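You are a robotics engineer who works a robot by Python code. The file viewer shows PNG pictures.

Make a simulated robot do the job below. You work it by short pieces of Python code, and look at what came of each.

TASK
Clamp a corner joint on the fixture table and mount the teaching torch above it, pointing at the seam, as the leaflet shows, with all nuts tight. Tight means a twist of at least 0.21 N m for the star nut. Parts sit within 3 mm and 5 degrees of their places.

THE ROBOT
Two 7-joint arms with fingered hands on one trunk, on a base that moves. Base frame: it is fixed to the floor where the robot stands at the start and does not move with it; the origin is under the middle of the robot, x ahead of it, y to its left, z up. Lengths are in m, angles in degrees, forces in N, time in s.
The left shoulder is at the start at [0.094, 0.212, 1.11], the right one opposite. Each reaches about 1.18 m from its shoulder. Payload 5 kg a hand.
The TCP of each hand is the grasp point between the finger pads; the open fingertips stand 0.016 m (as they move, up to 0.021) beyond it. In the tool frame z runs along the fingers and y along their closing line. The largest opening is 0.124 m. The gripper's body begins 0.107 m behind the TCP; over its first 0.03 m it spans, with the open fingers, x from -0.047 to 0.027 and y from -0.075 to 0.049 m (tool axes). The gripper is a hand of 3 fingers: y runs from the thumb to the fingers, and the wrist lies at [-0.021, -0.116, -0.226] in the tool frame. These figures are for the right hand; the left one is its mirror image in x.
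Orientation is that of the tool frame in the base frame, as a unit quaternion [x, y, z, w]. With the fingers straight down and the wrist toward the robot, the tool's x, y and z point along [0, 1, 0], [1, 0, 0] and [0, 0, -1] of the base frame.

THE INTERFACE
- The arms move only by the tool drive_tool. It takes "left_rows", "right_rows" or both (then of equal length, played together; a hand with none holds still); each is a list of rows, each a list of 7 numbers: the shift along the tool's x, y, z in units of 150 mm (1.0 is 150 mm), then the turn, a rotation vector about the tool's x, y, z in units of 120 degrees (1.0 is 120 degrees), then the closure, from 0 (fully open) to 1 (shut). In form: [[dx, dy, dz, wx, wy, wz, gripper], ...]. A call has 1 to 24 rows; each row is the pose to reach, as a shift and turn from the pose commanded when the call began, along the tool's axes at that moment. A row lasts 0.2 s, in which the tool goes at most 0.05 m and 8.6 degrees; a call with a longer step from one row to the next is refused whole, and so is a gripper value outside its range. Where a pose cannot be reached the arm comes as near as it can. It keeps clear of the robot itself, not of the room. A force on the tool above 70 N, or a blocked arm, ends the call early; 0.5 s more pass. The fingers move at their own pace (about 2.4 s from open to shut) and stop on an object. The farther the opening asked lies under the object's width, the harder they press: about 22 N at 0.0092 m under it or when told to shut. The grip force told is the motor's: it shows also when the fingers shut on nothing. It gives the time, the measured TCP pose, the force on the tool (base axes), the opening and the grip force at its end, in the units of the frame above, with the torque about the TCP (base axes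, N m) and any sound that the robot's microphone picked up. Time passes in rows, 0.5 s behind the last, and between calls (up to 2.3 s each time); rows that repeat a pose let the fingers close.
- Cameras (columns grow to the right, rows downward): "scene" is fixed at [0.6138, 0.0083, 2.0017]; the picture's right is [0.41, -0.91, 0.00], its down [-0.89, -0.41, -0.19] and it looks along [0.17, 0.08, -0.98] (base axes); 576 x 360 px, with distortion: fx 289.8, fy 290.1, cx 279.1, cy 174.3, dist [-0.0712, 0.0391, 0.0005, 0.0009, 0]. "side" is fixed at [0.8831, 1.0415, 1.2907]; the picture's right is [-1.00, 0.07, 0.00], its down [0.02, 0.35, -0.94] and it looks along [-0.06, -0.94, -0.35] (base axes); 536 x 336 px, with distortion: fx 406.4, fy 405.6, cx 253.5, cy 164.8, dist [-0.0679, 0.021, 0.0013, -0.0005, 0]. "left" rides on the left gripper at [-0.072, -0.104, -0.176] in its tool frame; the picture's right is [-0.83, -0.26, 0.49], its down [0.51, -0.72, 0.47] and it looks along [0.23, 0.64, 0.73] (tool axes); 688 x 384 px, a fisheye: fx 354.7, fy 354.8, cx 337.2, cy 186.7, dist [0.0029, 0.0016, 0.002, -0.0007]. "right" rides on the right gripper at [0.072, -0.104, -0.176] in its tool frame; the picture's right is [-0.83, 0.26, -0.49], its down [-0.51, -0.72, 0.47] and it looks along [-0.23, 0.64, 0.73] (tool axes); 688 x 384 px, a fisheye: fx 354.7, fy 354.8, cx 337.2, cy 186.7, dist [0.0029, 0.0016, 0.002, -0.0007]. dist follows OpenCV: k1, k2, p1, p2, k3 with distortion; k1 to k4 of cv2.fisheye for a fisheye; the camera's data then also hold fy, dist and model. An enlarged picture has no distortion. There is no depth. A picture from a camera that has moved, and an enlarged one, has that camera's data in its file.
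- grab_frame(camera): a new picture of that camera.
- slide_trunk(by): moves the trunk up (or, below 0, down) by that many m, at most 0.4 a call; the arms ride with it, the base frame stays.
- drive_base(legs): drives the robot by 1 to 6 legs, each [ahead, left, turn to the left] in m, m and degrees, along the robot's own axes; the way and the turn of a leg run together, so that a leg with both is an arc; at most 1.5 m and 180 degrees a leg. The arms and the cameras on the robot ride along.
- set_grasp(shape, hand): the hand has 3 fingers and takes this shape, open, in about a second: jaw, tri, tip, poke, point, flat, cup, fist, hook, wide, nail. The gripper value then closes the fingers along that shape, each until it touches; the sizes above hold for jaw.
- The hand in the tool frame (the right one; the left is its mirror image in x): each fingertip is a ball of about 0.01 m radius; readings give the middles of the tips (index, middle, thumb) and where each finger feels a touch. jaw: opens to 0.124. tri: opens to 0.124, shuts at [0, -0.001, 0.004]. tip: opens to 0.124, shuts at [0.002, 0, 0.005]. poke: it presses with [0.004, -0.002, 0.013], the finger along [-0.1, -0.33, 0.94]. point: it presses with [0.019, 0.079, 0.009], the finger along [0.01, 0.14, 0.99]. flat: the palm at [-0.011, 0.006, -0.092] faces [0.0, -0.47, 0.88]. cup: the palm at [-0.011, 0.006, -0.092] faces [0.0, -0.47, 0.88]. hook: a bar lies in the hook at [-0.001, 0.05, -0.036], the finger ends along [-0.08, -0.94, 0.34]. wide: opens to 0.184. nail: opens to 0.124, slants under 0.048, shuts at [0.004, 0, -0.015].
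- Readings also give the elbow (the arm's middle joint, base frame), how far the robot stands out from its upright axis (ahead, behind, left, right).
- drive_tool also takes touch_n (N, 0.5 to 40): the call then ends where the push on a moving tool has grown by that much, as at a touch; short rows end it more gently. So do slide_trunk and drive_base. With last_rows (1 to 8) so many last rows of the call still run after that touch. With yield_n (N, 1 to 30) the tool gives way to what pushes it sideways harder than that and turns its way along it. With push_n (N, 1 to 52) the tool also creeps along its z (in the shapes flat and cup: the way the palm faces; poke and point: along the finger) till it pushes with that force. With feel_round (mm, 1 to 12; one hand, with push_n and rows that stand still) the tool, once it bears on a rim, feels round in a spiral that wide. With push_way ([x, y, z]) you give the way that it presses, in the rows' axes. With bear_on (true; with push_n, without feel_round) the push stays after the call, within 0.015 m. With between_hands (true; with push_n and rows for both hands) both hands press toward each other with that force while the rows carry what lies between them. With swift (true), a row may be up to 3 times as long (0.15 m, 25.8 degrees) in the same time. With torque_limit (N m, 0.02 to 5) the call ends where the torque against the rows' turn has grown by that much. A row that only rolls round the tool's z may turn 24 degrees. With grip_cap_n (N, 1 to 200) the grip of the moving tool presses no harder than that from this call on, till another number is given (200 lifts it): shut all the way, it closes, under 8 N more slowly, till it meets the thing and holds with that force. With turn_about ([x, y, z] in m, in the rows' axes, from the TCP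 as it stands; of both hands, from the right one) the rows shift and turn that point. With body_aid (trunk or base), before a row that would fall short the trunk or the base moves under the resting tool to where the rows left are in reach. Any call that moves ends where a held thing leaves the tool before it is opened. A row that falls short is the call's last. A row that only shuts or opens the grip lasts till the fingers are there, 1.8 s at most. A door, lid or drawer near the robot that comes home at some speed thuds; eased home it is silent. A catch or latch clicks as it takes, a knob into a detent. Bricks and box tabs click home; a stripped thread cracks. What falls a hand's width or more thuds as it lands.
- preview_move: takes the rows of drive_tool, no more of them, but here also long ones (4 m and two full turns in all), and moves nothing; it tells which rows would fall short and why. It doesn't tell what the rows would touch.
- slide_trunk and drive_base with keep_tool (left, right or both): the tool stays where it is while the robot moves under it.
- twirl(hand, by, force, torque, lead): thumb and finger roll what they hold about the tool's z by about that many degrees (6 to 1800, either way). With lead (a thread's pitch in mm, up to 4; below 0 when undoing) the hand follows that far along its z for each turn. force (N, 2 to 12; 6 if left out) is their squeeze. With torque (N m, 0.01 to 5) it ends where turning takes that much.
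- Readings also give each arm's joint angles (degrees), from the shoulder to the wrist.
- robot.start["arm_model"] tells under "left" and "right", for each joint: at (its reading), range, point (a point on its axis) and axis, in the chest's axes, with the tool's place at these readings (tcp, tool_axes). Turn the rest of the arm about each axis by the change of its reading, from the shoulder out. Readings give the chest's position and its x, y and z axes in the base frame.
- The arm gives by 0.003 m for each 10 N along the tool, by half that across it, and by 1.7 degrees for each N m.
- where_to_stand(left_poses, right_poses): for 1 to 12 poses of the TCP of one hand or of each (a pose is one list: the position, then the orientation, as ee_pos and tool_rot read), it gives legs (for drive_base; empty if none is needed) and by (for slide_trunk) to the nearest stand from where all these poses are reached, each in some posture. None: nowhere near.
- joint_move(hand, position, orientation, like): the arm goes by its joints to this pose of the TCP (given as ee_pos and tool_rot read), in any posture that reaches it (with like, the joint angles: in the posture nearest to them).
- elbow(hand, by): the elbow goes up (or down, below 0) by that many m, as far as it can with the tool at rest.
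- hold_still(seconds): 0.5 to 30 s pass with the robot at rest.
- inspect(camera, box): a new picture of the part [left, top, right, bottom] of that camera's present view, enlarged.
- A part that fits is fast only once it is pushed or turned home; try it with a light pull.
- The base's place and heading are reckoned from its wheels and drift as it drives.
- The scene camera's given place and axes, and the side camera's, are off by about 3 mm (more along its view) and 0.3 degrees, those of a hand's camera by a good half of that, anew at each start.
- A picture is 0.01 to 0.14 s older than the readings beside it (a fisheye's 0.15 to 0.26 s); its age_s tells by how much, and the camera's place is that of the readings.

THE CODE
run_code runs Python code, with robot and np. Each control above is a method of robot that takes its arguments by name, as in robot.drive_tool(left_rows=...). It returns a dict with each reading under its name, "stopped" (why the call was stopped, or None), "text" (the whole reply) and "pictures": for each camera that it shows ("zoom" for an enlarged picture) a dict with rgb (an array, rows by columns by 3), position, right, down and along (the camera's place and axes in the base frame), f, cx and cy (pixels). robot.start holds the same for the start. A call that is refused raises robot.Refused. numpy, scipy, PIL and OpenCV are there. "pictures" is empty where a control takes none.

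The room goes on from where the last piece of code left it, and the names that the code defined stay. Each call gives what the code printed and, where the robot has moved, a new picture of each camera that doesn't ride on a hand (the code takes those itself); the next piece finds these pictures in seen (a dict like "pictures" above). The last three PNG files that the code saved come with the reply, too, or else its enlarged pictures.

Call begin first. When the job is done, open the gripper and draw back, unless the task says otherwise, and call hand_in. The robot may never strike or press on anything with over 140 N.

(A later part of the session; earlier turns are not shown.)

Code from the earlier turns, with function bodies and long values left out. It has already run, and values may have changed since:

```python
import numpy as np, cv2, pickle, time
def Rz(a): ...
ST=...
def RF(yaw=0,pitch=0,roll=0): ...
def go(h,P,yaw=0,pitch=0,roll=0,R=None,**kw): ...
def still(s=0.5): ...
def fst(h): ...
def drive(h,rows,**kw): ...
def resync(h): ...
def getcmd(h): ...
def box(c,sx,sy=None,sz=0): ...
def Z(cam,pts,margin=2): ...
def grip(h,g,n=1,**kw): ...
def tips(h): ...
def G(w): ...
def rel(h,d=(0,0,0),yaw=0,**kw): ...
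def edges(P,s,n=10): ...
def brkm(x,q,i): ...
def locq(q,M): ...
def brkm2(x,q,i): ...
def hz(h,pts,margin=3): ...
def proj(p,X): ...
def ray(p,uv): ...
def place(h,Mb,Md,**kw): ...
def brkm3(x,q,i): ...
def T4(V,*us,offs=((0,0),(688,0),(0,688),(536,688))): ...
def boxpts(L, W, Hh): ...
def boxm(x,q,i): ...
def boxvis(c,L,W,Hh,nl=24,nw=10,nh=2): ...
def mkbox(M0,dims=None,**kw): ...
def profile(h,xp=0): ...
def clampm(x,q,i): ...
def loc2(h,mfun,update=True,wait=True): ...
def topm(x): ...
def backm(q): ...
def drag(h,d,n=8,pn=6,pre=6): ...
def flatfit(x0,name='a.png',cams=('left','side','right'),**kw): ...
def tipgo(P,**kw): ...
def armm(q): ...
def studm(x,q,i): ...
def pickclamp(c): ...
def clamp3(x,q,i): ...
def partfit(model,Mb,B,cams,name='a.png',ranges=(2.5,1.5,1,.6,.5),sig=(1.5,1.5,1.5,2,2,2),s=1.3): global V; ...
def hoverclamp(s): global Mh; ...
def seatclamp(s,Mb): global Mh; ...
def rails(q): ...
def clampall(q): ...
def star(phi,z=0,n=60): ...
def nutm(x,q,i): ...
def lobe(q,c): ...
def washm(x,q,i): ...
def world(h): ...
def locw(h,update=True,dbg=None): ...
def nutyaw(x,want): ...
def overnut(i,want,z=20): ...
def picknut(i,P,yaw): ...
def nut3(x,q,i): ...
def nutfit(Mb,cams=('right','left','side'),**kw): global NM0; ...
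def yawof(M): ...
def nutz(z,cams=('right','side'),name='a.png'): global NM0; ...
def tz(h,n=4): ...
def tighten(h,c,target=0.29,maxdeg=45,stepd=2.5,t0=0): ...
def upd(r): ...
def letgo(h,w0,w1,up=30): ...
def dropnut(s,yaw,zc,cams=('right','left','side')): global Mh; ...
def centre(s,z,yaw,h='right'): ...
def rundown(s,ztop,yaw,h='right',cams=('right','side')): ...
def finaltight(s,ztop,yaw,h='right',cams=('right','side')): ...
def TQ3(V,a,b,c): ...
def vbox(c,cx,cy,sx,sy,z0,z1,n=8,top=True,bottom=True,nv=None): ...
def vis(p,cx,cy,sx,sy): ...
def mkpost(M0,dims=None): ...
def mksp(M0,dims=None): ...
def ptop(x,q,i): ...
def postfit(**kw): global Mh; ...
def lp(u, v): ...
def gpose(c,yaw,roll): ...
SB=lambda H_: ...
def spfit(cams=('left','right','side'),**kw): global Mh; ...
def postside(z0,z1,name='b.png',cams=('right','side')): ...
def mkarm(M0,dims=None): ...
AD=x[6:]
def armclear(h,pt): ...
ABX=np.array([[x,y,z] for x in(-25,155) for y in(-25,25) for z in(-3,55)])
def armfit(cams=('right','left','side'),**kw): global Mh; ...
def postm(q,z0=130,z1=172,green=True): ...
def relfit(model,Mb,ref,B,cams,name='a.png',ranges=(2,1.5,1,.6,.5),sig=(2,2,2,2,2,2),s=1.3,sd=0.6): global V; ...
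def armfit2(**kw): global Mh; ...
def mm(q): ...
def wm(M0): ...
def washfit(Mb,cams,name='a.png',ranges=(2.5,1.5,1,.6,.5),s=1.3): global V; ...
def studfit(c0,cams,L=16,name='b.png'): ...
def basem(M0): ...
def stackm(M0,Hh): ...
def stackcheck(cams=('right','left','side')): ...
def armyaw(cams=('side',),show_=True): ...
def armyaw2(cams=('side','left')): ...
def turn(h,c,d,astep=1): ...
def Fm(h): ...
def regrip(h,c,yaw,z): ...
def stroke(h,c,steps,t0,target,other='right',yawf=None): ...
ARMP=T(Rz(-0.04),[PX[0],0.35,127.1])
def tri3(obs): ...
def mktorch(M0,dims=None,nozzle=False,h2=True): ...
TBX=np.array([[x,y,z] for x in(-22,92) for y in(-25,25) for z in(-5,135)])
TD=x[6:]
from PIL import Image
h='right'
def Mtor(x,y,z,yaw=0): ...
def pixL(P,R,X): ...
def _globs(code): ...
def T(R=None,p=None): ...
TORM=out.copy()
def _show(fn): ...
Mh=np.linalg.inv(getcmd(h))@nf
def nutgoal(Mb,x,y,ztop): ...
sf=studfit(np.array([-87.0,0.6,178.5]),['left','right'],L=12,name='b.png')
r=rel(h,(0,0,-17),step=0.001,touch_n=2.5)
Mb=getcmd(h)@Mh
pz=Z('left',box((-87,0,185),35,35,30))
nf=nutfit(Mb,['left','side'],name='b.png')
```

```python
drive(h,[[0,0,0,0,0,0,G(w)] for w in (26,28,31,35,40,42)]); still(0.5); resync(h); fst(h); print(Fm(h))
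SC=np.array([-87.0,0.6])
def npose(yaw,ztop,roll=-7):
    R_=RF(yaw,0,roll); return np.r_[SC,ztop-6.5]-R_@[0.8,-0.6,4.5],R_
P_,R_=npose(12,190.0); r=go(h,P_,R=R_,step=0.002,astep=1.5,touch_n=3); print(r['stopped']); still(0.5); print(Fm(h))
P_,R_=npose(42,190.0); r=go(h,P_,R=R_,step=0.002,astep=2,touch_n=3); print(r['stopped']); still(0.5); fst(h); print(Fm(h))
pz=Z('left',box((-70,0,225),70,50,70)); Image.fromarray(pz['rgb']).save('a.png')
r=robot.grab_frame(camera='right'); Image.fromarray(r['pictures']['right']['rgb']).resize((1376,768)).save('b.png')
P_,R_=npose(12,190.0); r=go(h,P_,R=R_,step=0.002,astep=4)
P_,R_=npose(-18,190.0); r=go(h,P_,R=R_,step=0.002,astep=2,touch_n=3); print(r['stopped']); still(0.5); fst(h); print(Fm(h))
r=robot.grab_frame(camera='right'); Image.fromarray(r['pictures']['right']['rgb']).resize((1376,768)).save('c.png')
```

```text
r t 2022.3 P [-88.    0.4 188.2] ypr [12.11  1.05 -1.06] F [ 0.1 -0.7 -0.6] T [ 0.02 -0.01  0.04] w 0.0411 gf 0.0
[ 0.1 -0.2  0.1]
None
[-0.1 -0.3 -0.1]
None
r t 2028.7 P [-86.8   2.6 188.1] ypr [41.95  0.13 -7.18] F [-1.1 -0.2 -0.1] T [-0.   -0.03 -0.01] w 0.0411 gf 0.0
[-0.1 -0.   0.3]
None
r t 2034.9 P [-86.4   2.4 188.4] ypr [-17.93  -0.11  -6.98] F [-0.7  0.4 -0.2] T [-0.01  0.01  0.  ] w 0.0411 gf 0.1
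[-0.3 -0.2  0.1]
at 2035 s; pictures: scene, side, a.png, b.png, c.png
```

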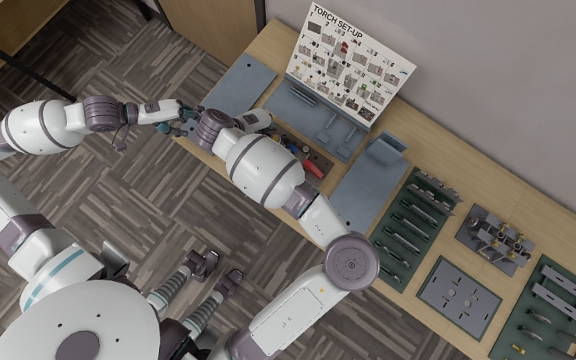

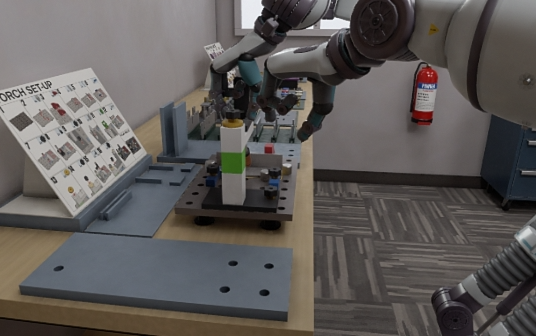

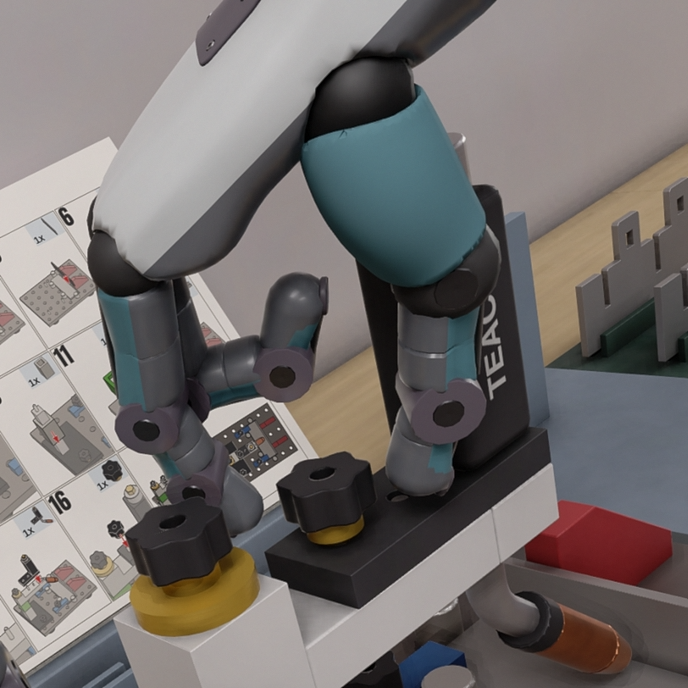

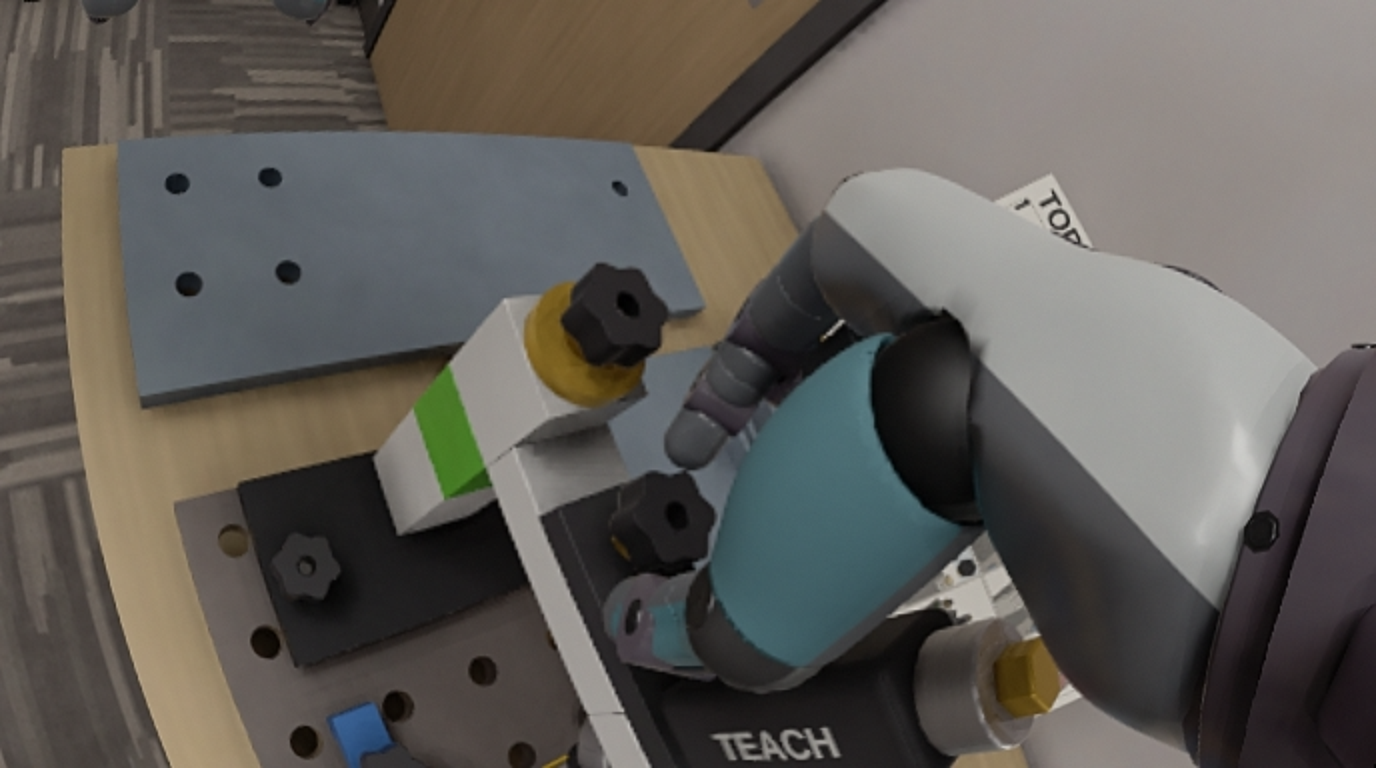

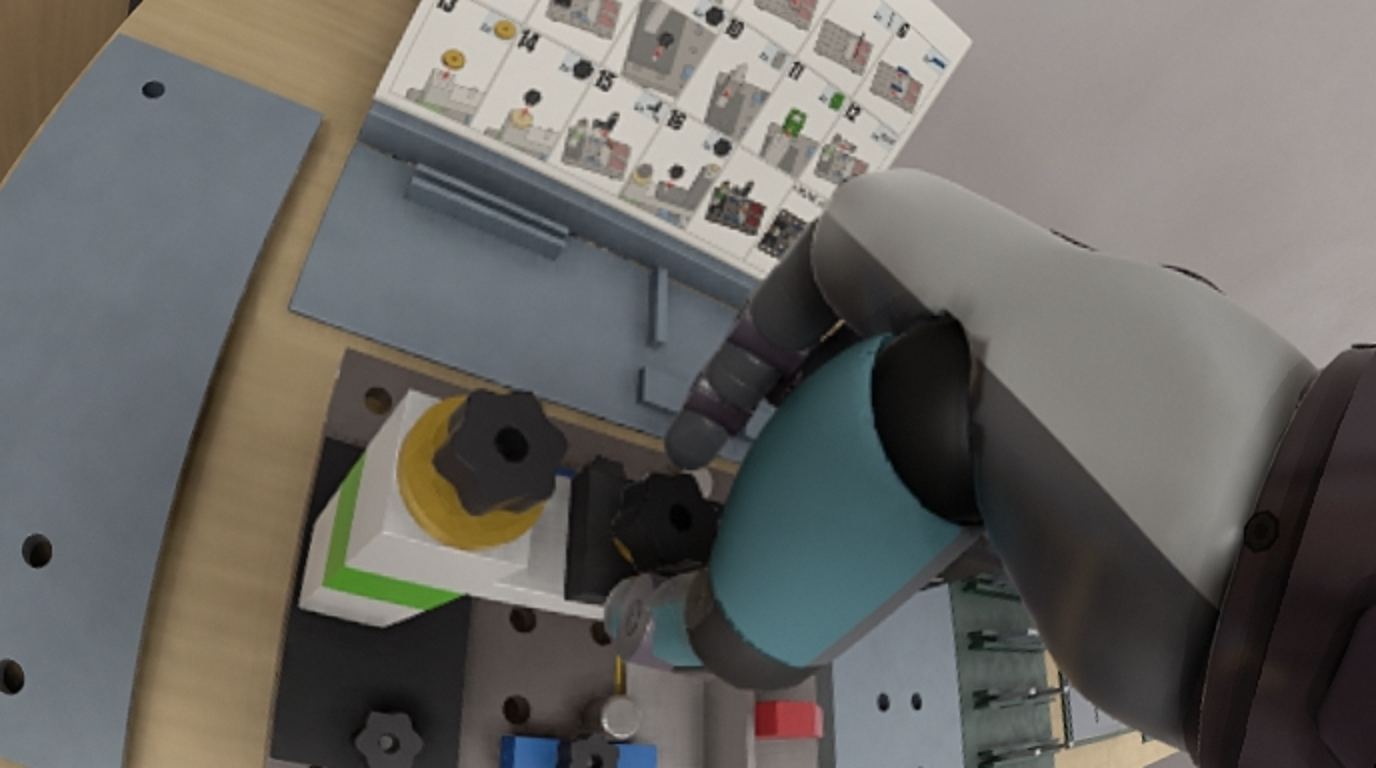

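```python
ZN=190.0
P_,R_=npose(15.5,ZN); r=go(h,P_,R=R_,step=0.002,astep=6); still(0.5); locw(h); r=go(h,P_,R=R_,step=0.002)
t0=tz(h,3); print('t0',t0)
r=grip(h,1,4,grip_cap_n=8); still(0.5); fst(h); print(Fm(h),tips(h))
r=turn(h,SC,-33.5,astep=4); still(0.5); fst(h); print(Fm(h), tz(h,3)-t0, tips(h))
drive(h,[[0,0,0,0,0,0,G(w)] for w in (26,30,35,40,42)])
P_,R_=npose(42,ZN-0.15); r=go(h,P_,R=R_,step=0.003,astep=7); still(0.5); 
nz=nutz(ZN,['left','right'],name='a.png') if False else None
Mb=T(Rz(-44-33.5),np.r_[SC,ZN]); nf=nutfit(Mb,['left','side'],name='a.png')
r=grip(h,1,4,grip_cap_n=8); still(0.5); fst(h); print(Fm(h),tips(h))
r=turn(h,SC,-30,astep=4); still(0.5); print(Fm(h), tz(h,3)-t0)
r=turn(h,SC,-30,astep=4); still(0.5); fst(h); print(Fm(h), tz(h,3)-t0, tips(h))
drive(h,[[0,0,0,0,0,0,G(w)] for w in (26,30,35,40,42)])
P_,R_=npose(42,ZN-0.4); r=go(h,P_,R=R_,step=0.003,astep=7); still(0.5); 
Mb=T(Rz(-44-33.5-60),np.r_[SC,ZN]); nf=nutfit(Mb,['left','side'],name='b.png')
```

```text
loc2 right TCP [-85.99   1.41 188.24] ypr [15.23 -0.07 -6.97] true-cmd [0.94 0.16 0.18]
t0 -0.006666666666666667
r t 2042.2 P [-87.3   2.5 187.2] ypr [15.68  0.06 -6.98] F [0.4 1.5 0. ] T [-0.    0.01 -0.03] w 0.0242 gf 7.8
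[-0.2  1.  -0.1] [[2.3, 20.7, 5.5], [-13.3, -3.7, -70.3], [0.7, -25.3, 3.9]]
r t 2044.8 P [-87.7   2.5 188.4] ypr [-17.93  -0.01  -7.04] F [0.3 1.9 1. ] T [0.04 0.01 0.02] w 0.025 gf 8.1
[0.2 1.8 1.5] 0.02666666666666667 [[2.7, 20.2, 4.8], [-12.5, -2.9, -71.1], [0.4, -25.3, 2.5]]
fit [-87.35  -0.34 190.39  -1.24   0.87 -72.18] sd [0.06 0.05 0.04 0.14 0.14 0.35] inl ['0.80', '0.45']
axis tilt [1.34 0.46] bottom [-87.86  -0.52 168.4 ]
r t 2053.8 P [-87.5   2.  187.9] ypr [42.1   0.01 -6.98] F [1.7 1.7 0.9] T [ 0.02 -0.05 -0.06] w 0.0276 gf 7.7
[1.4 0.8 0.3] [[2.4, 20.7, 4.5], [-11.8, -3.2, -71.0], [-0.1, -25.7, 2.6]]
[ 0.3  0.3 -0. ] 0.03333333333333333
r t 2060.3 P [-85.8   1.8 188.1] ypr [-18.07   0.22  -6.9 ] F [1.4 1.9 0.6] T [ 0.02 -0.04  0.01] w 0.0272 gf 7.2
[ 1.9  0.9 -0.3] 0.03333333333333333 [[2.2, 19.9, 5.2], [-11.8, -3.2, -71.0], [0.6, -24.9, 2.9]]
fit [ -87.67   -0.16  190.03   -1.01   -1.17 -123.6 ] sd [0.07 0.06 0.04 0.16 0.16 0.38] inl ['0.73', '0.47']
axis tilt [0.27 1.23] bottom [-87.77  -0.63 168.04]
at 2067 s; pictures: scene, side, a.png, b.png
```

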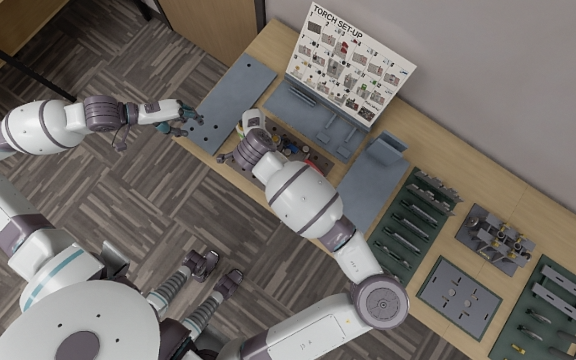

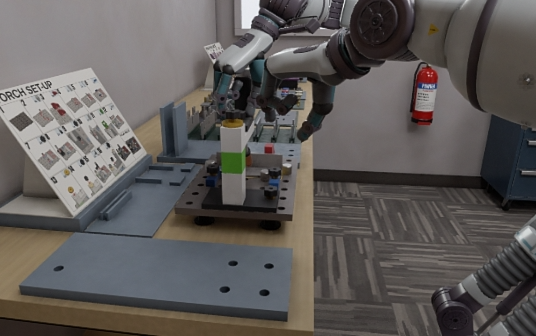

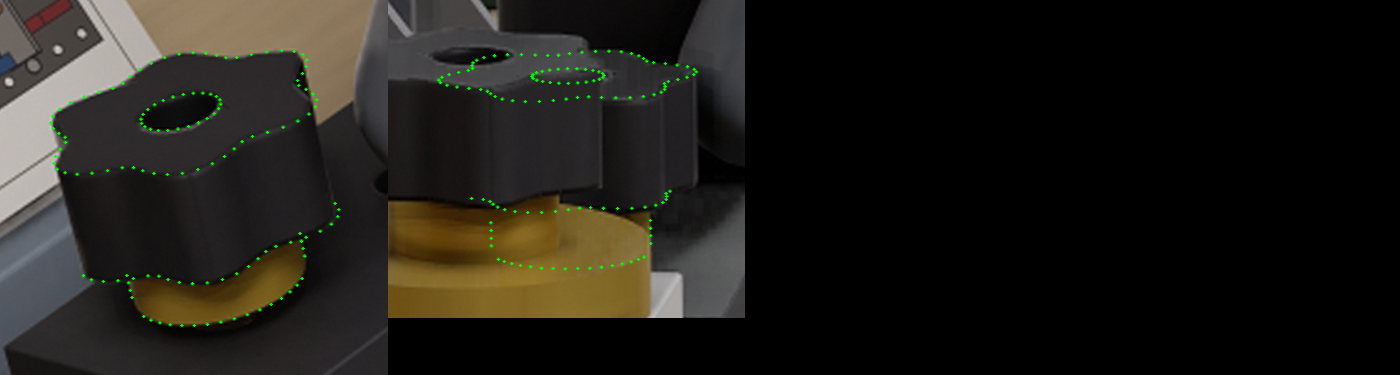

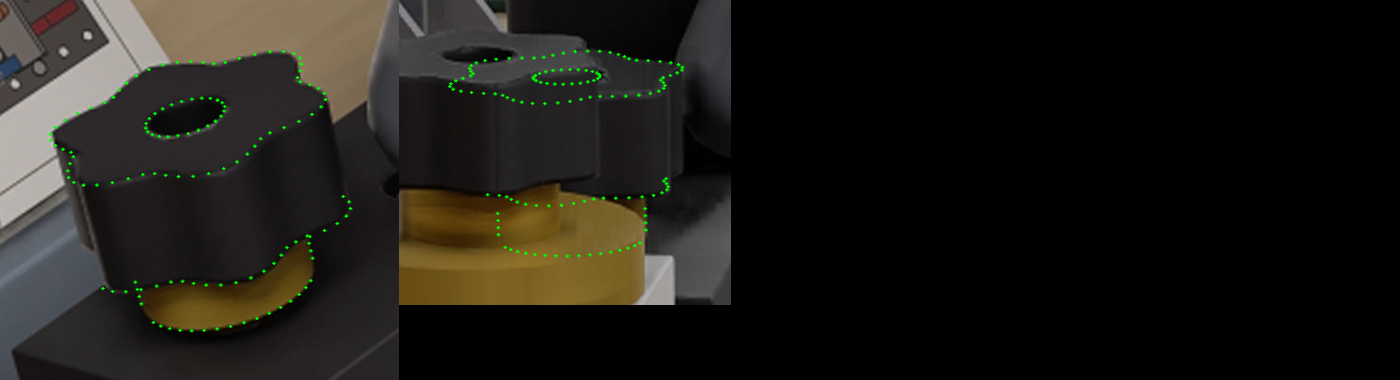

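```python
def turn2(h,c,d,**kw):
    M=getcmd(h); Mn=T(np.eye(3),[c[0],c[1],0])@T(Rz(d),(0,0,0))@T(np.eye(3),[-c[0],-c[1],0])@M
    Mn[2,3]+=d/360*1.5
    return go(h,Mn[:3,3],R=Mn[:3,:3],**kw)
PH=-123.6; ZN=189.5
def cycle(cap=9,lim=0.12):
    global PH,ZN
    P_,R_=npose(42,ZN); go(h,P_,R=R_,step=0.003,astep=7); still(0.5)
    t0=tz(h,1)
    grip(h,1,4,grip_cap_n=cap)
    r=turn2(h,SC,-60,astep=5,torque_limit=lim); st=r['stopped']
    still(0.7); t=tz(h,2)-t0; f=Fm(h); yw=np.degrees(np.arctan2(-getcmd(h)[0,1],getcmd(h)[1,1]))
    drive(h,[[0,0,0,0,0,0,G(w)] for w in (26,30,35,40,42)])
    P_,R_=npose(42,ZN); go(h,P_,R=R_,step=0.003,astep=7); still(0.7)
    Mb=T(Rz(PH-(42-yw)*0.92),np.r_[SC+[-0.5,-0.8],ZN+0.5]); nf=nutfit(Mb,['left','side'],name='b.png')
    ph=np.degrees(np.arctan2(nf[1,0],nf[0,0])); d=(ph-PH+180)%360-180; PH+=d; ZN=nf[2,3]-0.55
    print('== end yaw %.1f torque %.3f F %s turned %.1f top %.2f'%(yw,t,f,d,nf[2,3]), 'STOP' if st else '')
    return st,t
for k in range(7):
    st,t=cycle()
    if st or t>0.1: break
```

```text
WARN cmd-meas [-2.8 -0.9 -4.7]
fit [ -87.43   -0.63  190.02   -1.48   -0.77 -167.95] sd [0.07 0.06 0.04 0.2  0.19 0.4 ] inl ['0.83', '0.55']
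axis tilt [0.94 0.62] bottom [-87.79  -0.87 168.03]
== end yaw -18.0 torque 0.060 F [ 2.2 -0.4  0. ] turned -44.4 top 190.02 
fit [-87.5   -0.2  189.89   0.83   1.53 152.03] sd [0.07 0.06 0.04 0.19 0.17 0.44] inl ['0.82', '0.51']
axis tilt [0.86 0.94] bottom [-87.83  -0.56 167.89]
== end yaw -18.0 torque 0.010 F [ 1.3 -0.8 -0.8] turned -40.0 top 189.89 
fit [-87.77  -0.57 189.87   0.87   1.52 102.58] sd [0.07 0.06 0.04 0.16 0.16 0.4 ] inl ['0.80', '0.48']
axis tilt [1.42 0.56] bottom [-88.32  -0.79 167.88]
== end yaw -18.0 torque 0.030 F [ 1.2 -1.1 -0.5] turned -49.4 top 189.87 
fit [-87.55  -0.52 189.57  -0.     1.18  58.78] sd [0.07 0.07 0.04 0.15 0.15 0.39] inl ['0.81', '0.46']
axis tilt [0.98 0.55] bottom [-87.92  -0.73 167.57]
== end yaw -18.0 torque 0.025 F [-0.1 -0.5  2.9] turned -43.8 top 189.57 
fit [-87.63  -0.51 189.44  -0.68   0.69  13.37] sd [0.09 0.08 0.05 0.15 0.16 0.43] inl ['0.83', '0.39']
axis tilt [0.6  0.75] bottom [-87.86  -0.8  167.44]
== end yaw -18.0 torque 0.030 F [ 2.4  0.7 -2.5] turned -45.4 top 189.44 
fit [-87.58  -0.88 189.42  -0.86   1.26 -30.94] sd [0.07 0.06 0.04 0.14 0.16 0.46] inl ['0.79', '0.42']
axis tilt [1.43 0.49] bottom [-88.13  -1.06 167.42]
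== end yaw -18.0 torque 0.040 F [ 0.9 -0.  -0.5] turned -44.3 top 189.42 
fit [-87.58  -0.72 189.14  -1.34   0.55 -73.76] sd [0.07 0.06 0.04 0.15 0.15 0.39] inl ['0.82', '0.43']
axis tilt [1.16 0.69] bottom [-88.02  -0.98 167.15]
== end yaw -18.0 torque 0.005 F [ 3.  -0.4 -0.1] turned -42.8 top 189.14
at 2159 s; pictures: scene, side, b.png
```

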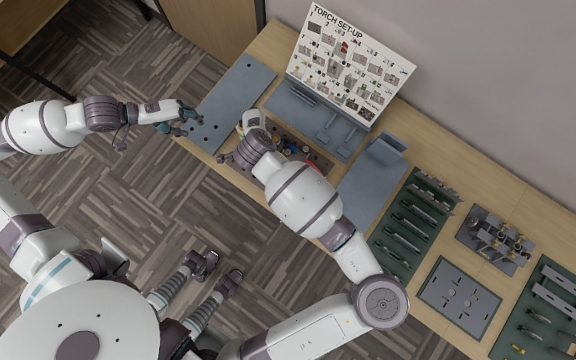

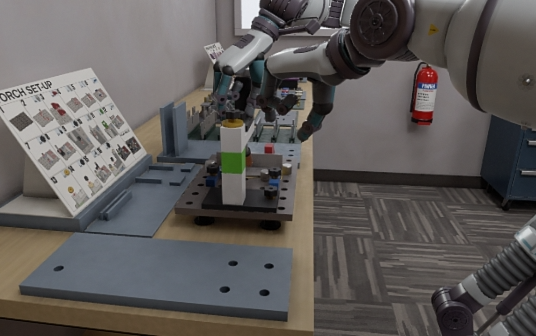

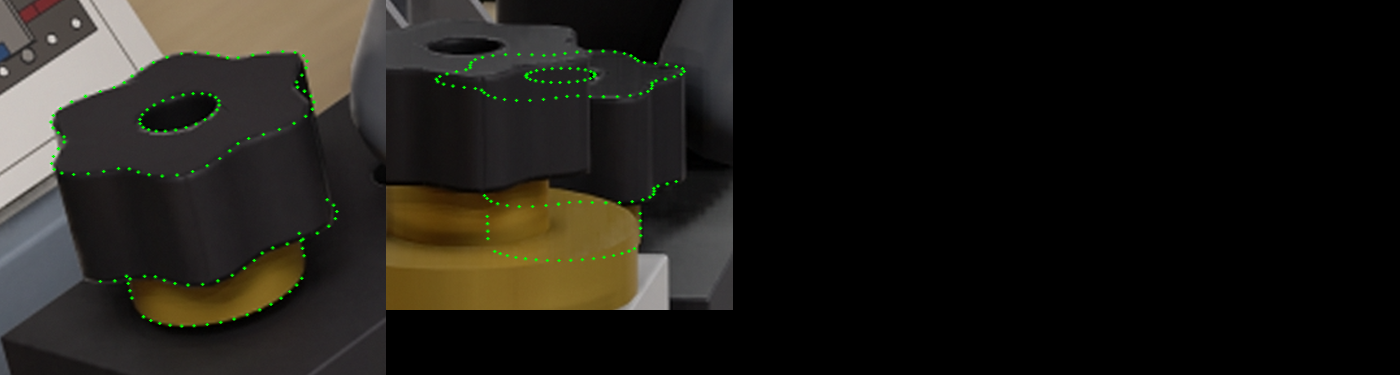

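```python
locw(h); print(SC)
for k in range(11):
    st,t=cycle(cap=12)
    if st or t>0.1: break
pz=Z('left',box((-70,0,175),50,30,30)); Image.fromarray(pz['rgb']).save('c.png')
```

```text
loc2 right TCP [-86.74   2.81 186.16] ypr [42.13 -0.01 -7.19] true-cmd [ 0.47  1.6  -0.77]
[-87.    0.6]
fit [ -87.47   -1.05  189.08   -1.46    0.3  -119.87] sd [0.06 0.06 0.04 0.16 0.16 0.43] inl ['0.79', '0.42']
axis tilt [1.17 0.39] bottom [-87.92  -1.2  167.08]
== end yaw -18.0 torque -0.005 F [2.  1.8 0.3] turned -46.1 top 189.08 
fit [ -87.6    -0.91  188.85   -1.68   -0.85 -160.15] sd [0.08 0.09 0.05 0.21 0.23 0.48] inl ['0.80', '0.40']
axis tilt [1.06 0.79] bottom [-88.    -1.21 166.86]
== end yaw -18.0 torque 0.060 F [ 0.9 -0.2  0.2] turned -40.3 top 188.85 
fit [-87.45  -1.01 188.65   1.37   1.24 152.03] sd [0.07 0.05 0.04 0.2  0.18 0.41] inl ['0.73', '0.43']
axis tilt [1.19 0.64] bottom [-87.91  -1.25 166.66]
== end yaw -18.0 torque 0.020 F [1.3 0.9 3.2] turned -47.8 top 188.65 
fit [-87.48  -0.99 188.5    0.42   1.7  106.93] sd [0.07 0.06 0.04 0.15 0.19 0.44] inl ['0.80', '0.43']
axis tilt [1.16 0.96] bottom [-87.93  -1.35 166.5 ]
== end yaw -18.0 torque 0.035 F [-0.2  0.7  2.5] turned -45.1 top 188.50 
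fit [-87.38  -0.95 188.23   0.09   1.05  62.68] sd [0.07 0.06 0.04 0.14 0.15 0.37] inl ['0.79', '0.41']
axis tilt [0.89 0.45] bottom [-87.72  -1.13 166.24]
== end yaw -18.0 torque 0.050 F [-0.5  0.5  3.3] turned -44.3 top 188.23 
fit [-87.28  -0.53 187.98  -0.9    0.65  12.91] sd [0.08 0.08 0.05 0.15 0.17 0.4 ] inl ['0.80', '0.35']
axis tilt [0.54 0.97] bottom [-87.49  -0.9  165.99]
== end yaw -18.0 torque 0.040 F [1.5 0.8 0.9] turned -49.8 top 187.98 
fit [-87.31  -0.87 187.9   -1.27   0.35 -47.2 ] sd [0.07 0.06 0.04 0.13 0.14 0.4 ] inl ['0.81', '0.43']
axis tilt [0.81 1.  ] bottom [-87.62  -1.26 165.91]
== end yaw -18.0 torque 0.035 F [1.6 2.  1. ] turned -60.1 top 187.90 
WARN cmd-meas [ 0.7  0.1 -5.7]
fit [ -87.4    -1.05  187.69   -1.49   -0.   -111.42] sd [0.08 0.07 0.04 0.17 0.16 0.56] inl ['0.82', '0.41']
axis tilt [1.04 0.72] bottom [-87.8   -1.32 165.7 ]
== end yaw -18.0 torque 0.000 F [1.  1.1 0.4] turned -64.2 top 187.69 
fit [ -87.93   -1.23  187.66   -1.39   -0.5  -165.85] sd [0.09 0.09 0.06 0.21 0.22 0.49] inl ['0.82', '0.42']
axis tilt [0.9  0.46] bottom [-88.28  -1.41 165.67]
== end yaw -18.0 torque 0.000 F [ 1.8 -0.4  0.3] turned -54.4 top 187.66 
fit [-87.8   -1.26 187.48   0.92   1.2  135.05] sd [0.07 0.06 0.04 0.19 0.18 0.47] inl ['0.80', '0.42']
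axis tilt [1.03 0.6 ] bottom [-88.19  -1.49 165.48]
== end yaw -18.0 torque 0.040 F [ 1.7 -0.1  0.1] turned -59.1 top 187.48 
fit [-87.56  -0.98 187.17  -0.02   1.22  71.91] sd [0.07 0.06 0.04 0.14 0.15 0.44] inl ['0.85', '0.37']
axis tilt [0.91 0.69] bottom [-87.91  -1.24 165.18]
== end yaw -18.0 torque 0.100 F [0.5 0.9 2.9] turned -63.1 top 187.17
at 2309 s; pictures: scene, side, b.png, c.png
```

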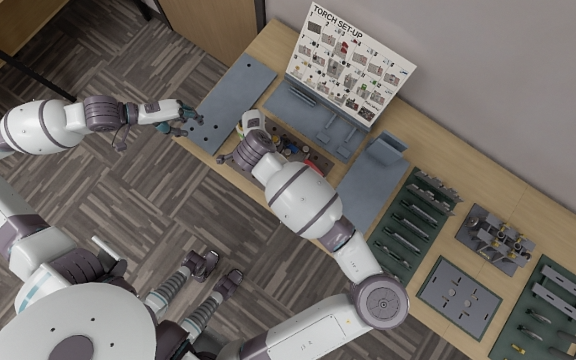

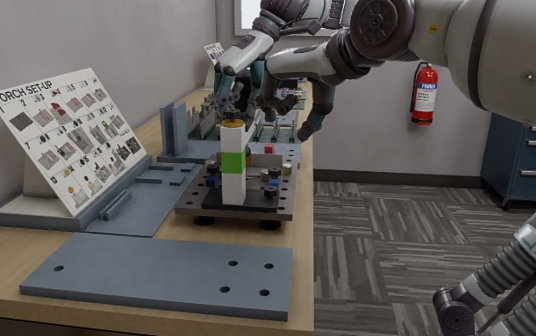

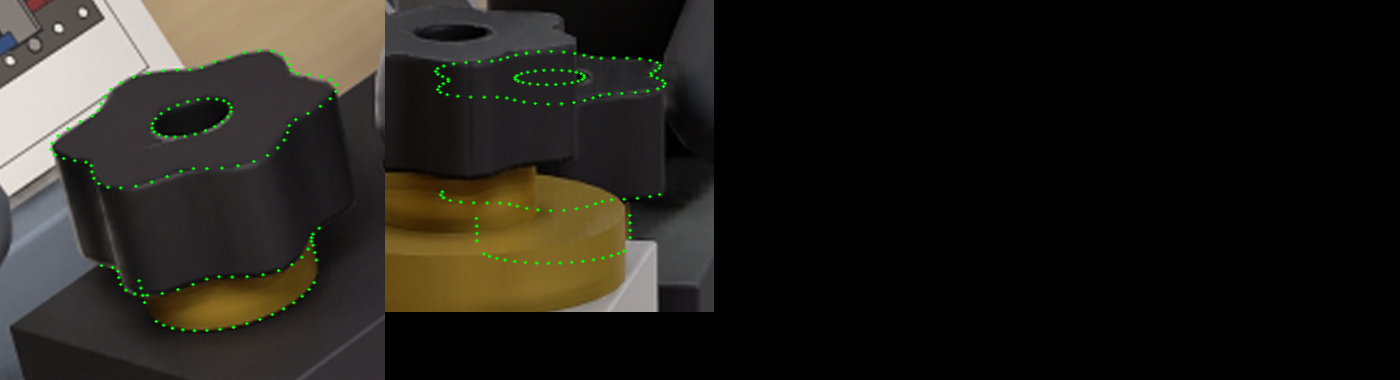

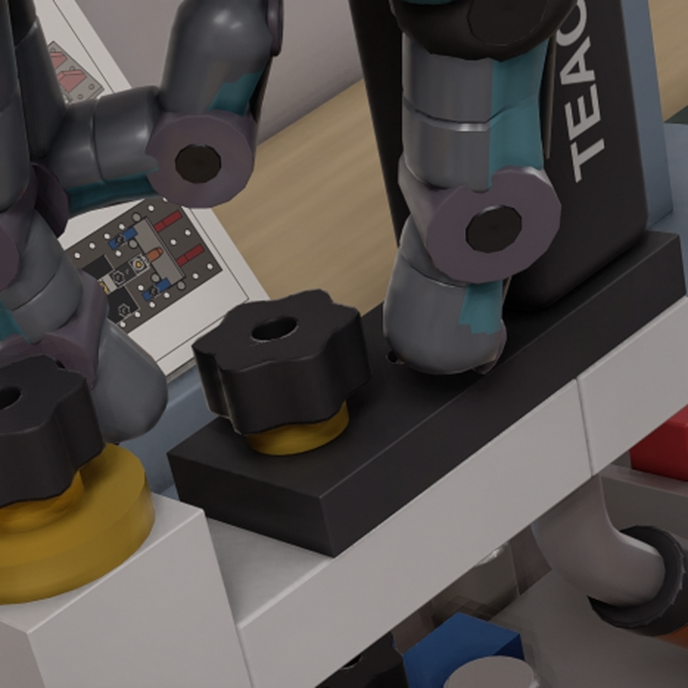

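```python
r=robot.inspect(camera='scene',box=[40,190,200,300]); Image.fromarray(r['pictures']['zoom']['rgb']).resize((1152,790)).save('a.png')
am=partfit(mktorch(TORM,TD),TORM,TBX,['left','side'],name='c.png')
print(ST.get('text','')[-1500:] if isinstance(ST,dict) else '')
```

```text
fit [-87.91  -1.71 151.17  -0.85   0.12  -0.22] sd [0.14 0.1  0.09 0.07 0.11 0.1 ] inl ['0.52', '0.43']
clock: 2308.5
left_ee_pos: [0.7861, 0.4001, 1.1224]
left_tool_rot: [0.882, 0.418, -0.037, 0.214]
left_wrist_force: [-0.4, -0.1, -0.2]
left_mean force: [0.3, 0.37, 0.01]
left_ft_torque: [-0.01, -0.01, -0.04]
left_grip_width: 0.0453
left_grasp_force: 0.0
left_shape: tip
left_fingertips: [[-0.0015, 0.032, 0.0044], [0.0133, -0.0058, -0.0573], [0.0003, -0.033, 0.0029]]
left_joint angles: [150.6, 90.4, -118.1, 132.9, 88.5, -35.6, 22.6]
left_elbow: [0.4011, 0.9083, 1.2464]
right_ee_pos: [0.8601, 0.198, 1.0901]
right_tool_rot: [0.492, 0.868, -0.03, 0.054]
right_wrist_force: [0.3, -0.9, -0.4]
right_mean force: [-0.02, 0.17, 0.31]
right_ft_torque: [0.06, 0.0, 0.03]
right_grip_width: 0.0379
right_grasp_force: 0.1
right_shape: tip
right_fingertips: [[0.0007, 0.0307, 0.0058], [-0.0121, -0.0042, -0.0555], [0.0002, -0.0315, 0.0036]]
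right_joint angles: [125.7, 29.7, -91.2, 110.6, 68.6, -66.1, 42.6]
right_elbow: [0.571, -0.2567, 1.3088]
trunk travel left (down, up): [-0.439, 0.125]
robot x, y, heading: [0.1595, 0.2506, -11.3]
stands out: [0.751, 0.26, 0.772, 0.489]
chest position: [0.2132, 0.2405, 1.2523]
chest axes: [[0.8749, -0.1759, -0.4512], [0.197, 0.9804, -0.0001], [0.4424, -0.0888, 0.8924]]
at 2309 s; pictures: a.png, c.png
```

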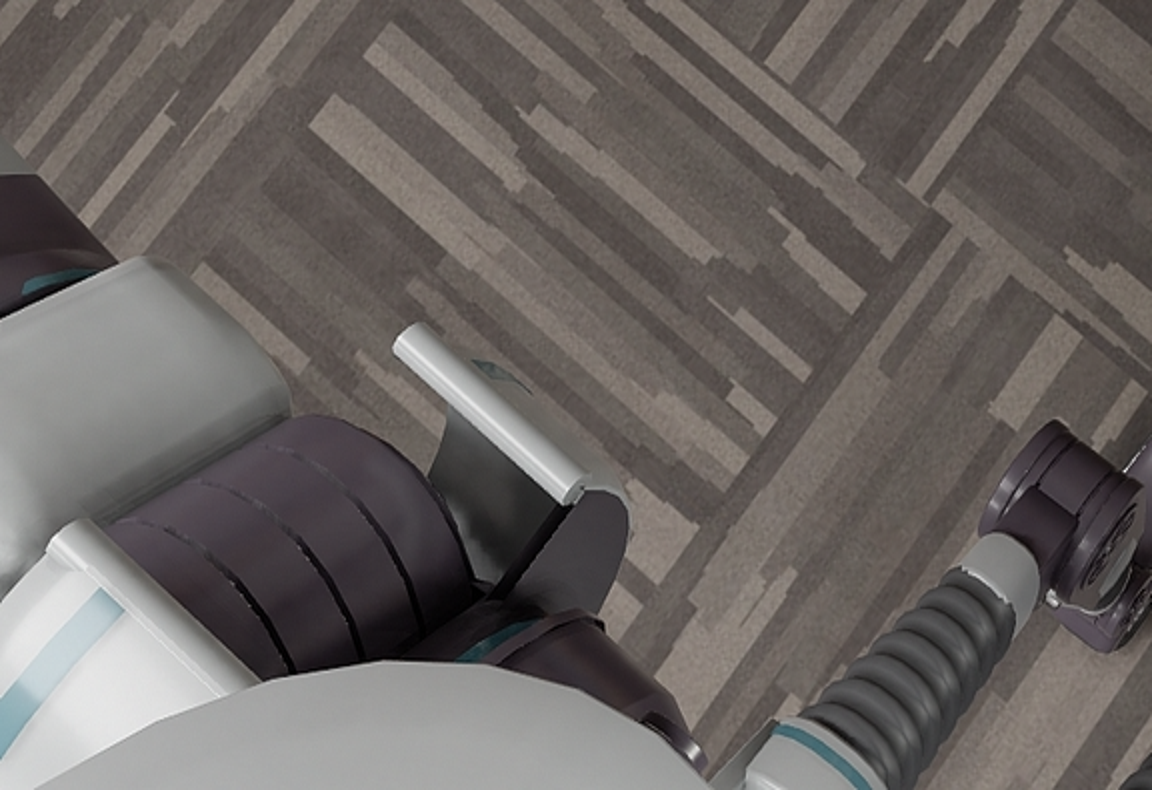

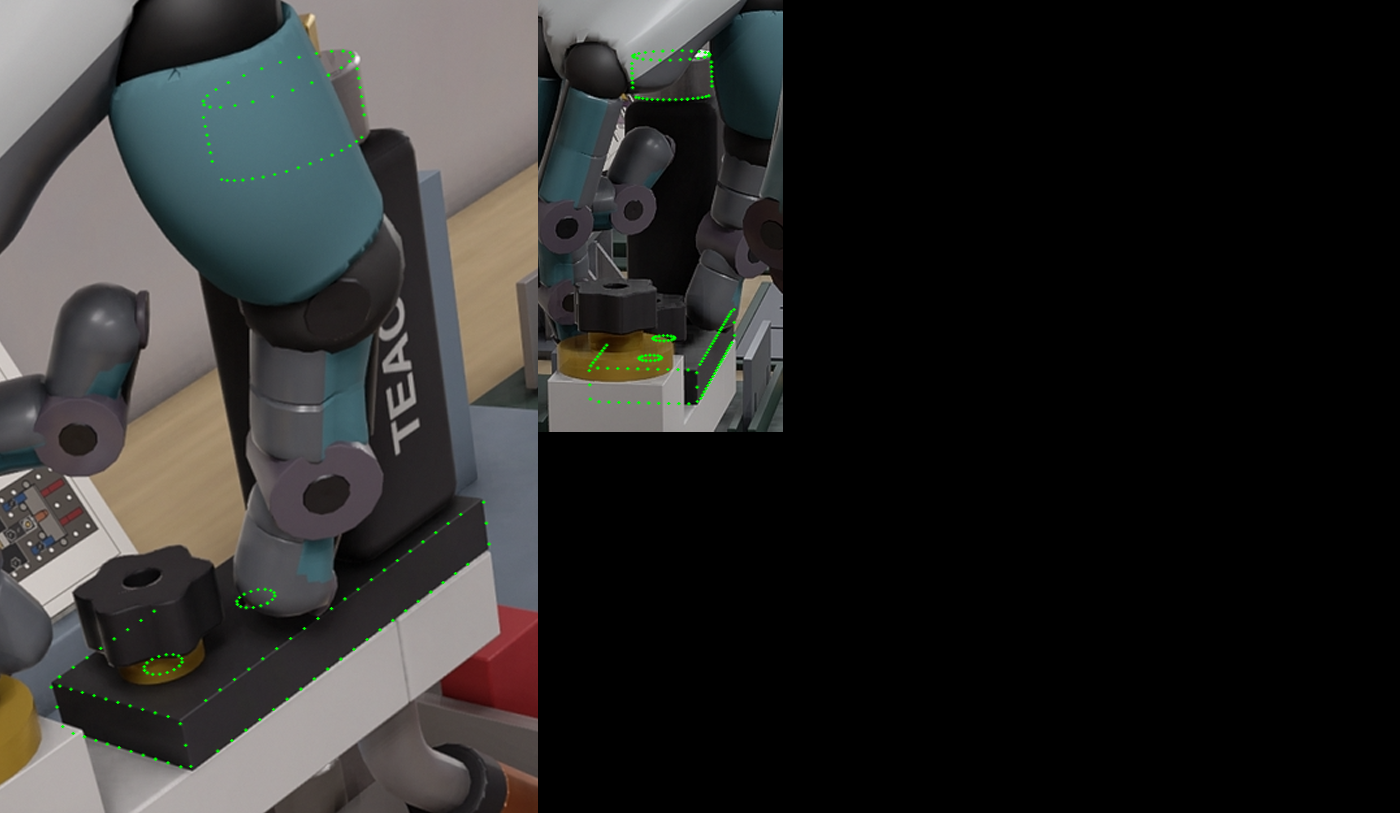

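```python
locw('left')
am=partfit(mktorch(TORM,TD),TORM,TBX,['left','side'],name='b.png')
am=partfit(mkarm(ARMP,AD),ARMP,ABX,['left','side'],name='a.png')
print(armyaw())
```

```text
loc2 left TCP [-270.64 -112.39  216.27] ypr [-24.91  20.03 -15.09] true-cmd [-0.11 -0.12  0.36]
fit [-88.4   -2.04 151.83  -0.97   0.3   -0.06] sd [0.17 0.12 0.11 0.07 0.11 0.13] inl ['0.55', '0.44']
fit [-150.46   -0.42  127.78   -0.61   -0.11   -1.  ] sd [0.06 0.06 0.06 0.07 0.03 0.04] inl ['0.49', '0.42']
fit [-1.12  0.28  0.05] sd [0.03 0.05 0.07] inl ['0.78']
-1.1162706779077052
at 2309 s; pictures: scene, side, b.png, a.png, c.png
```

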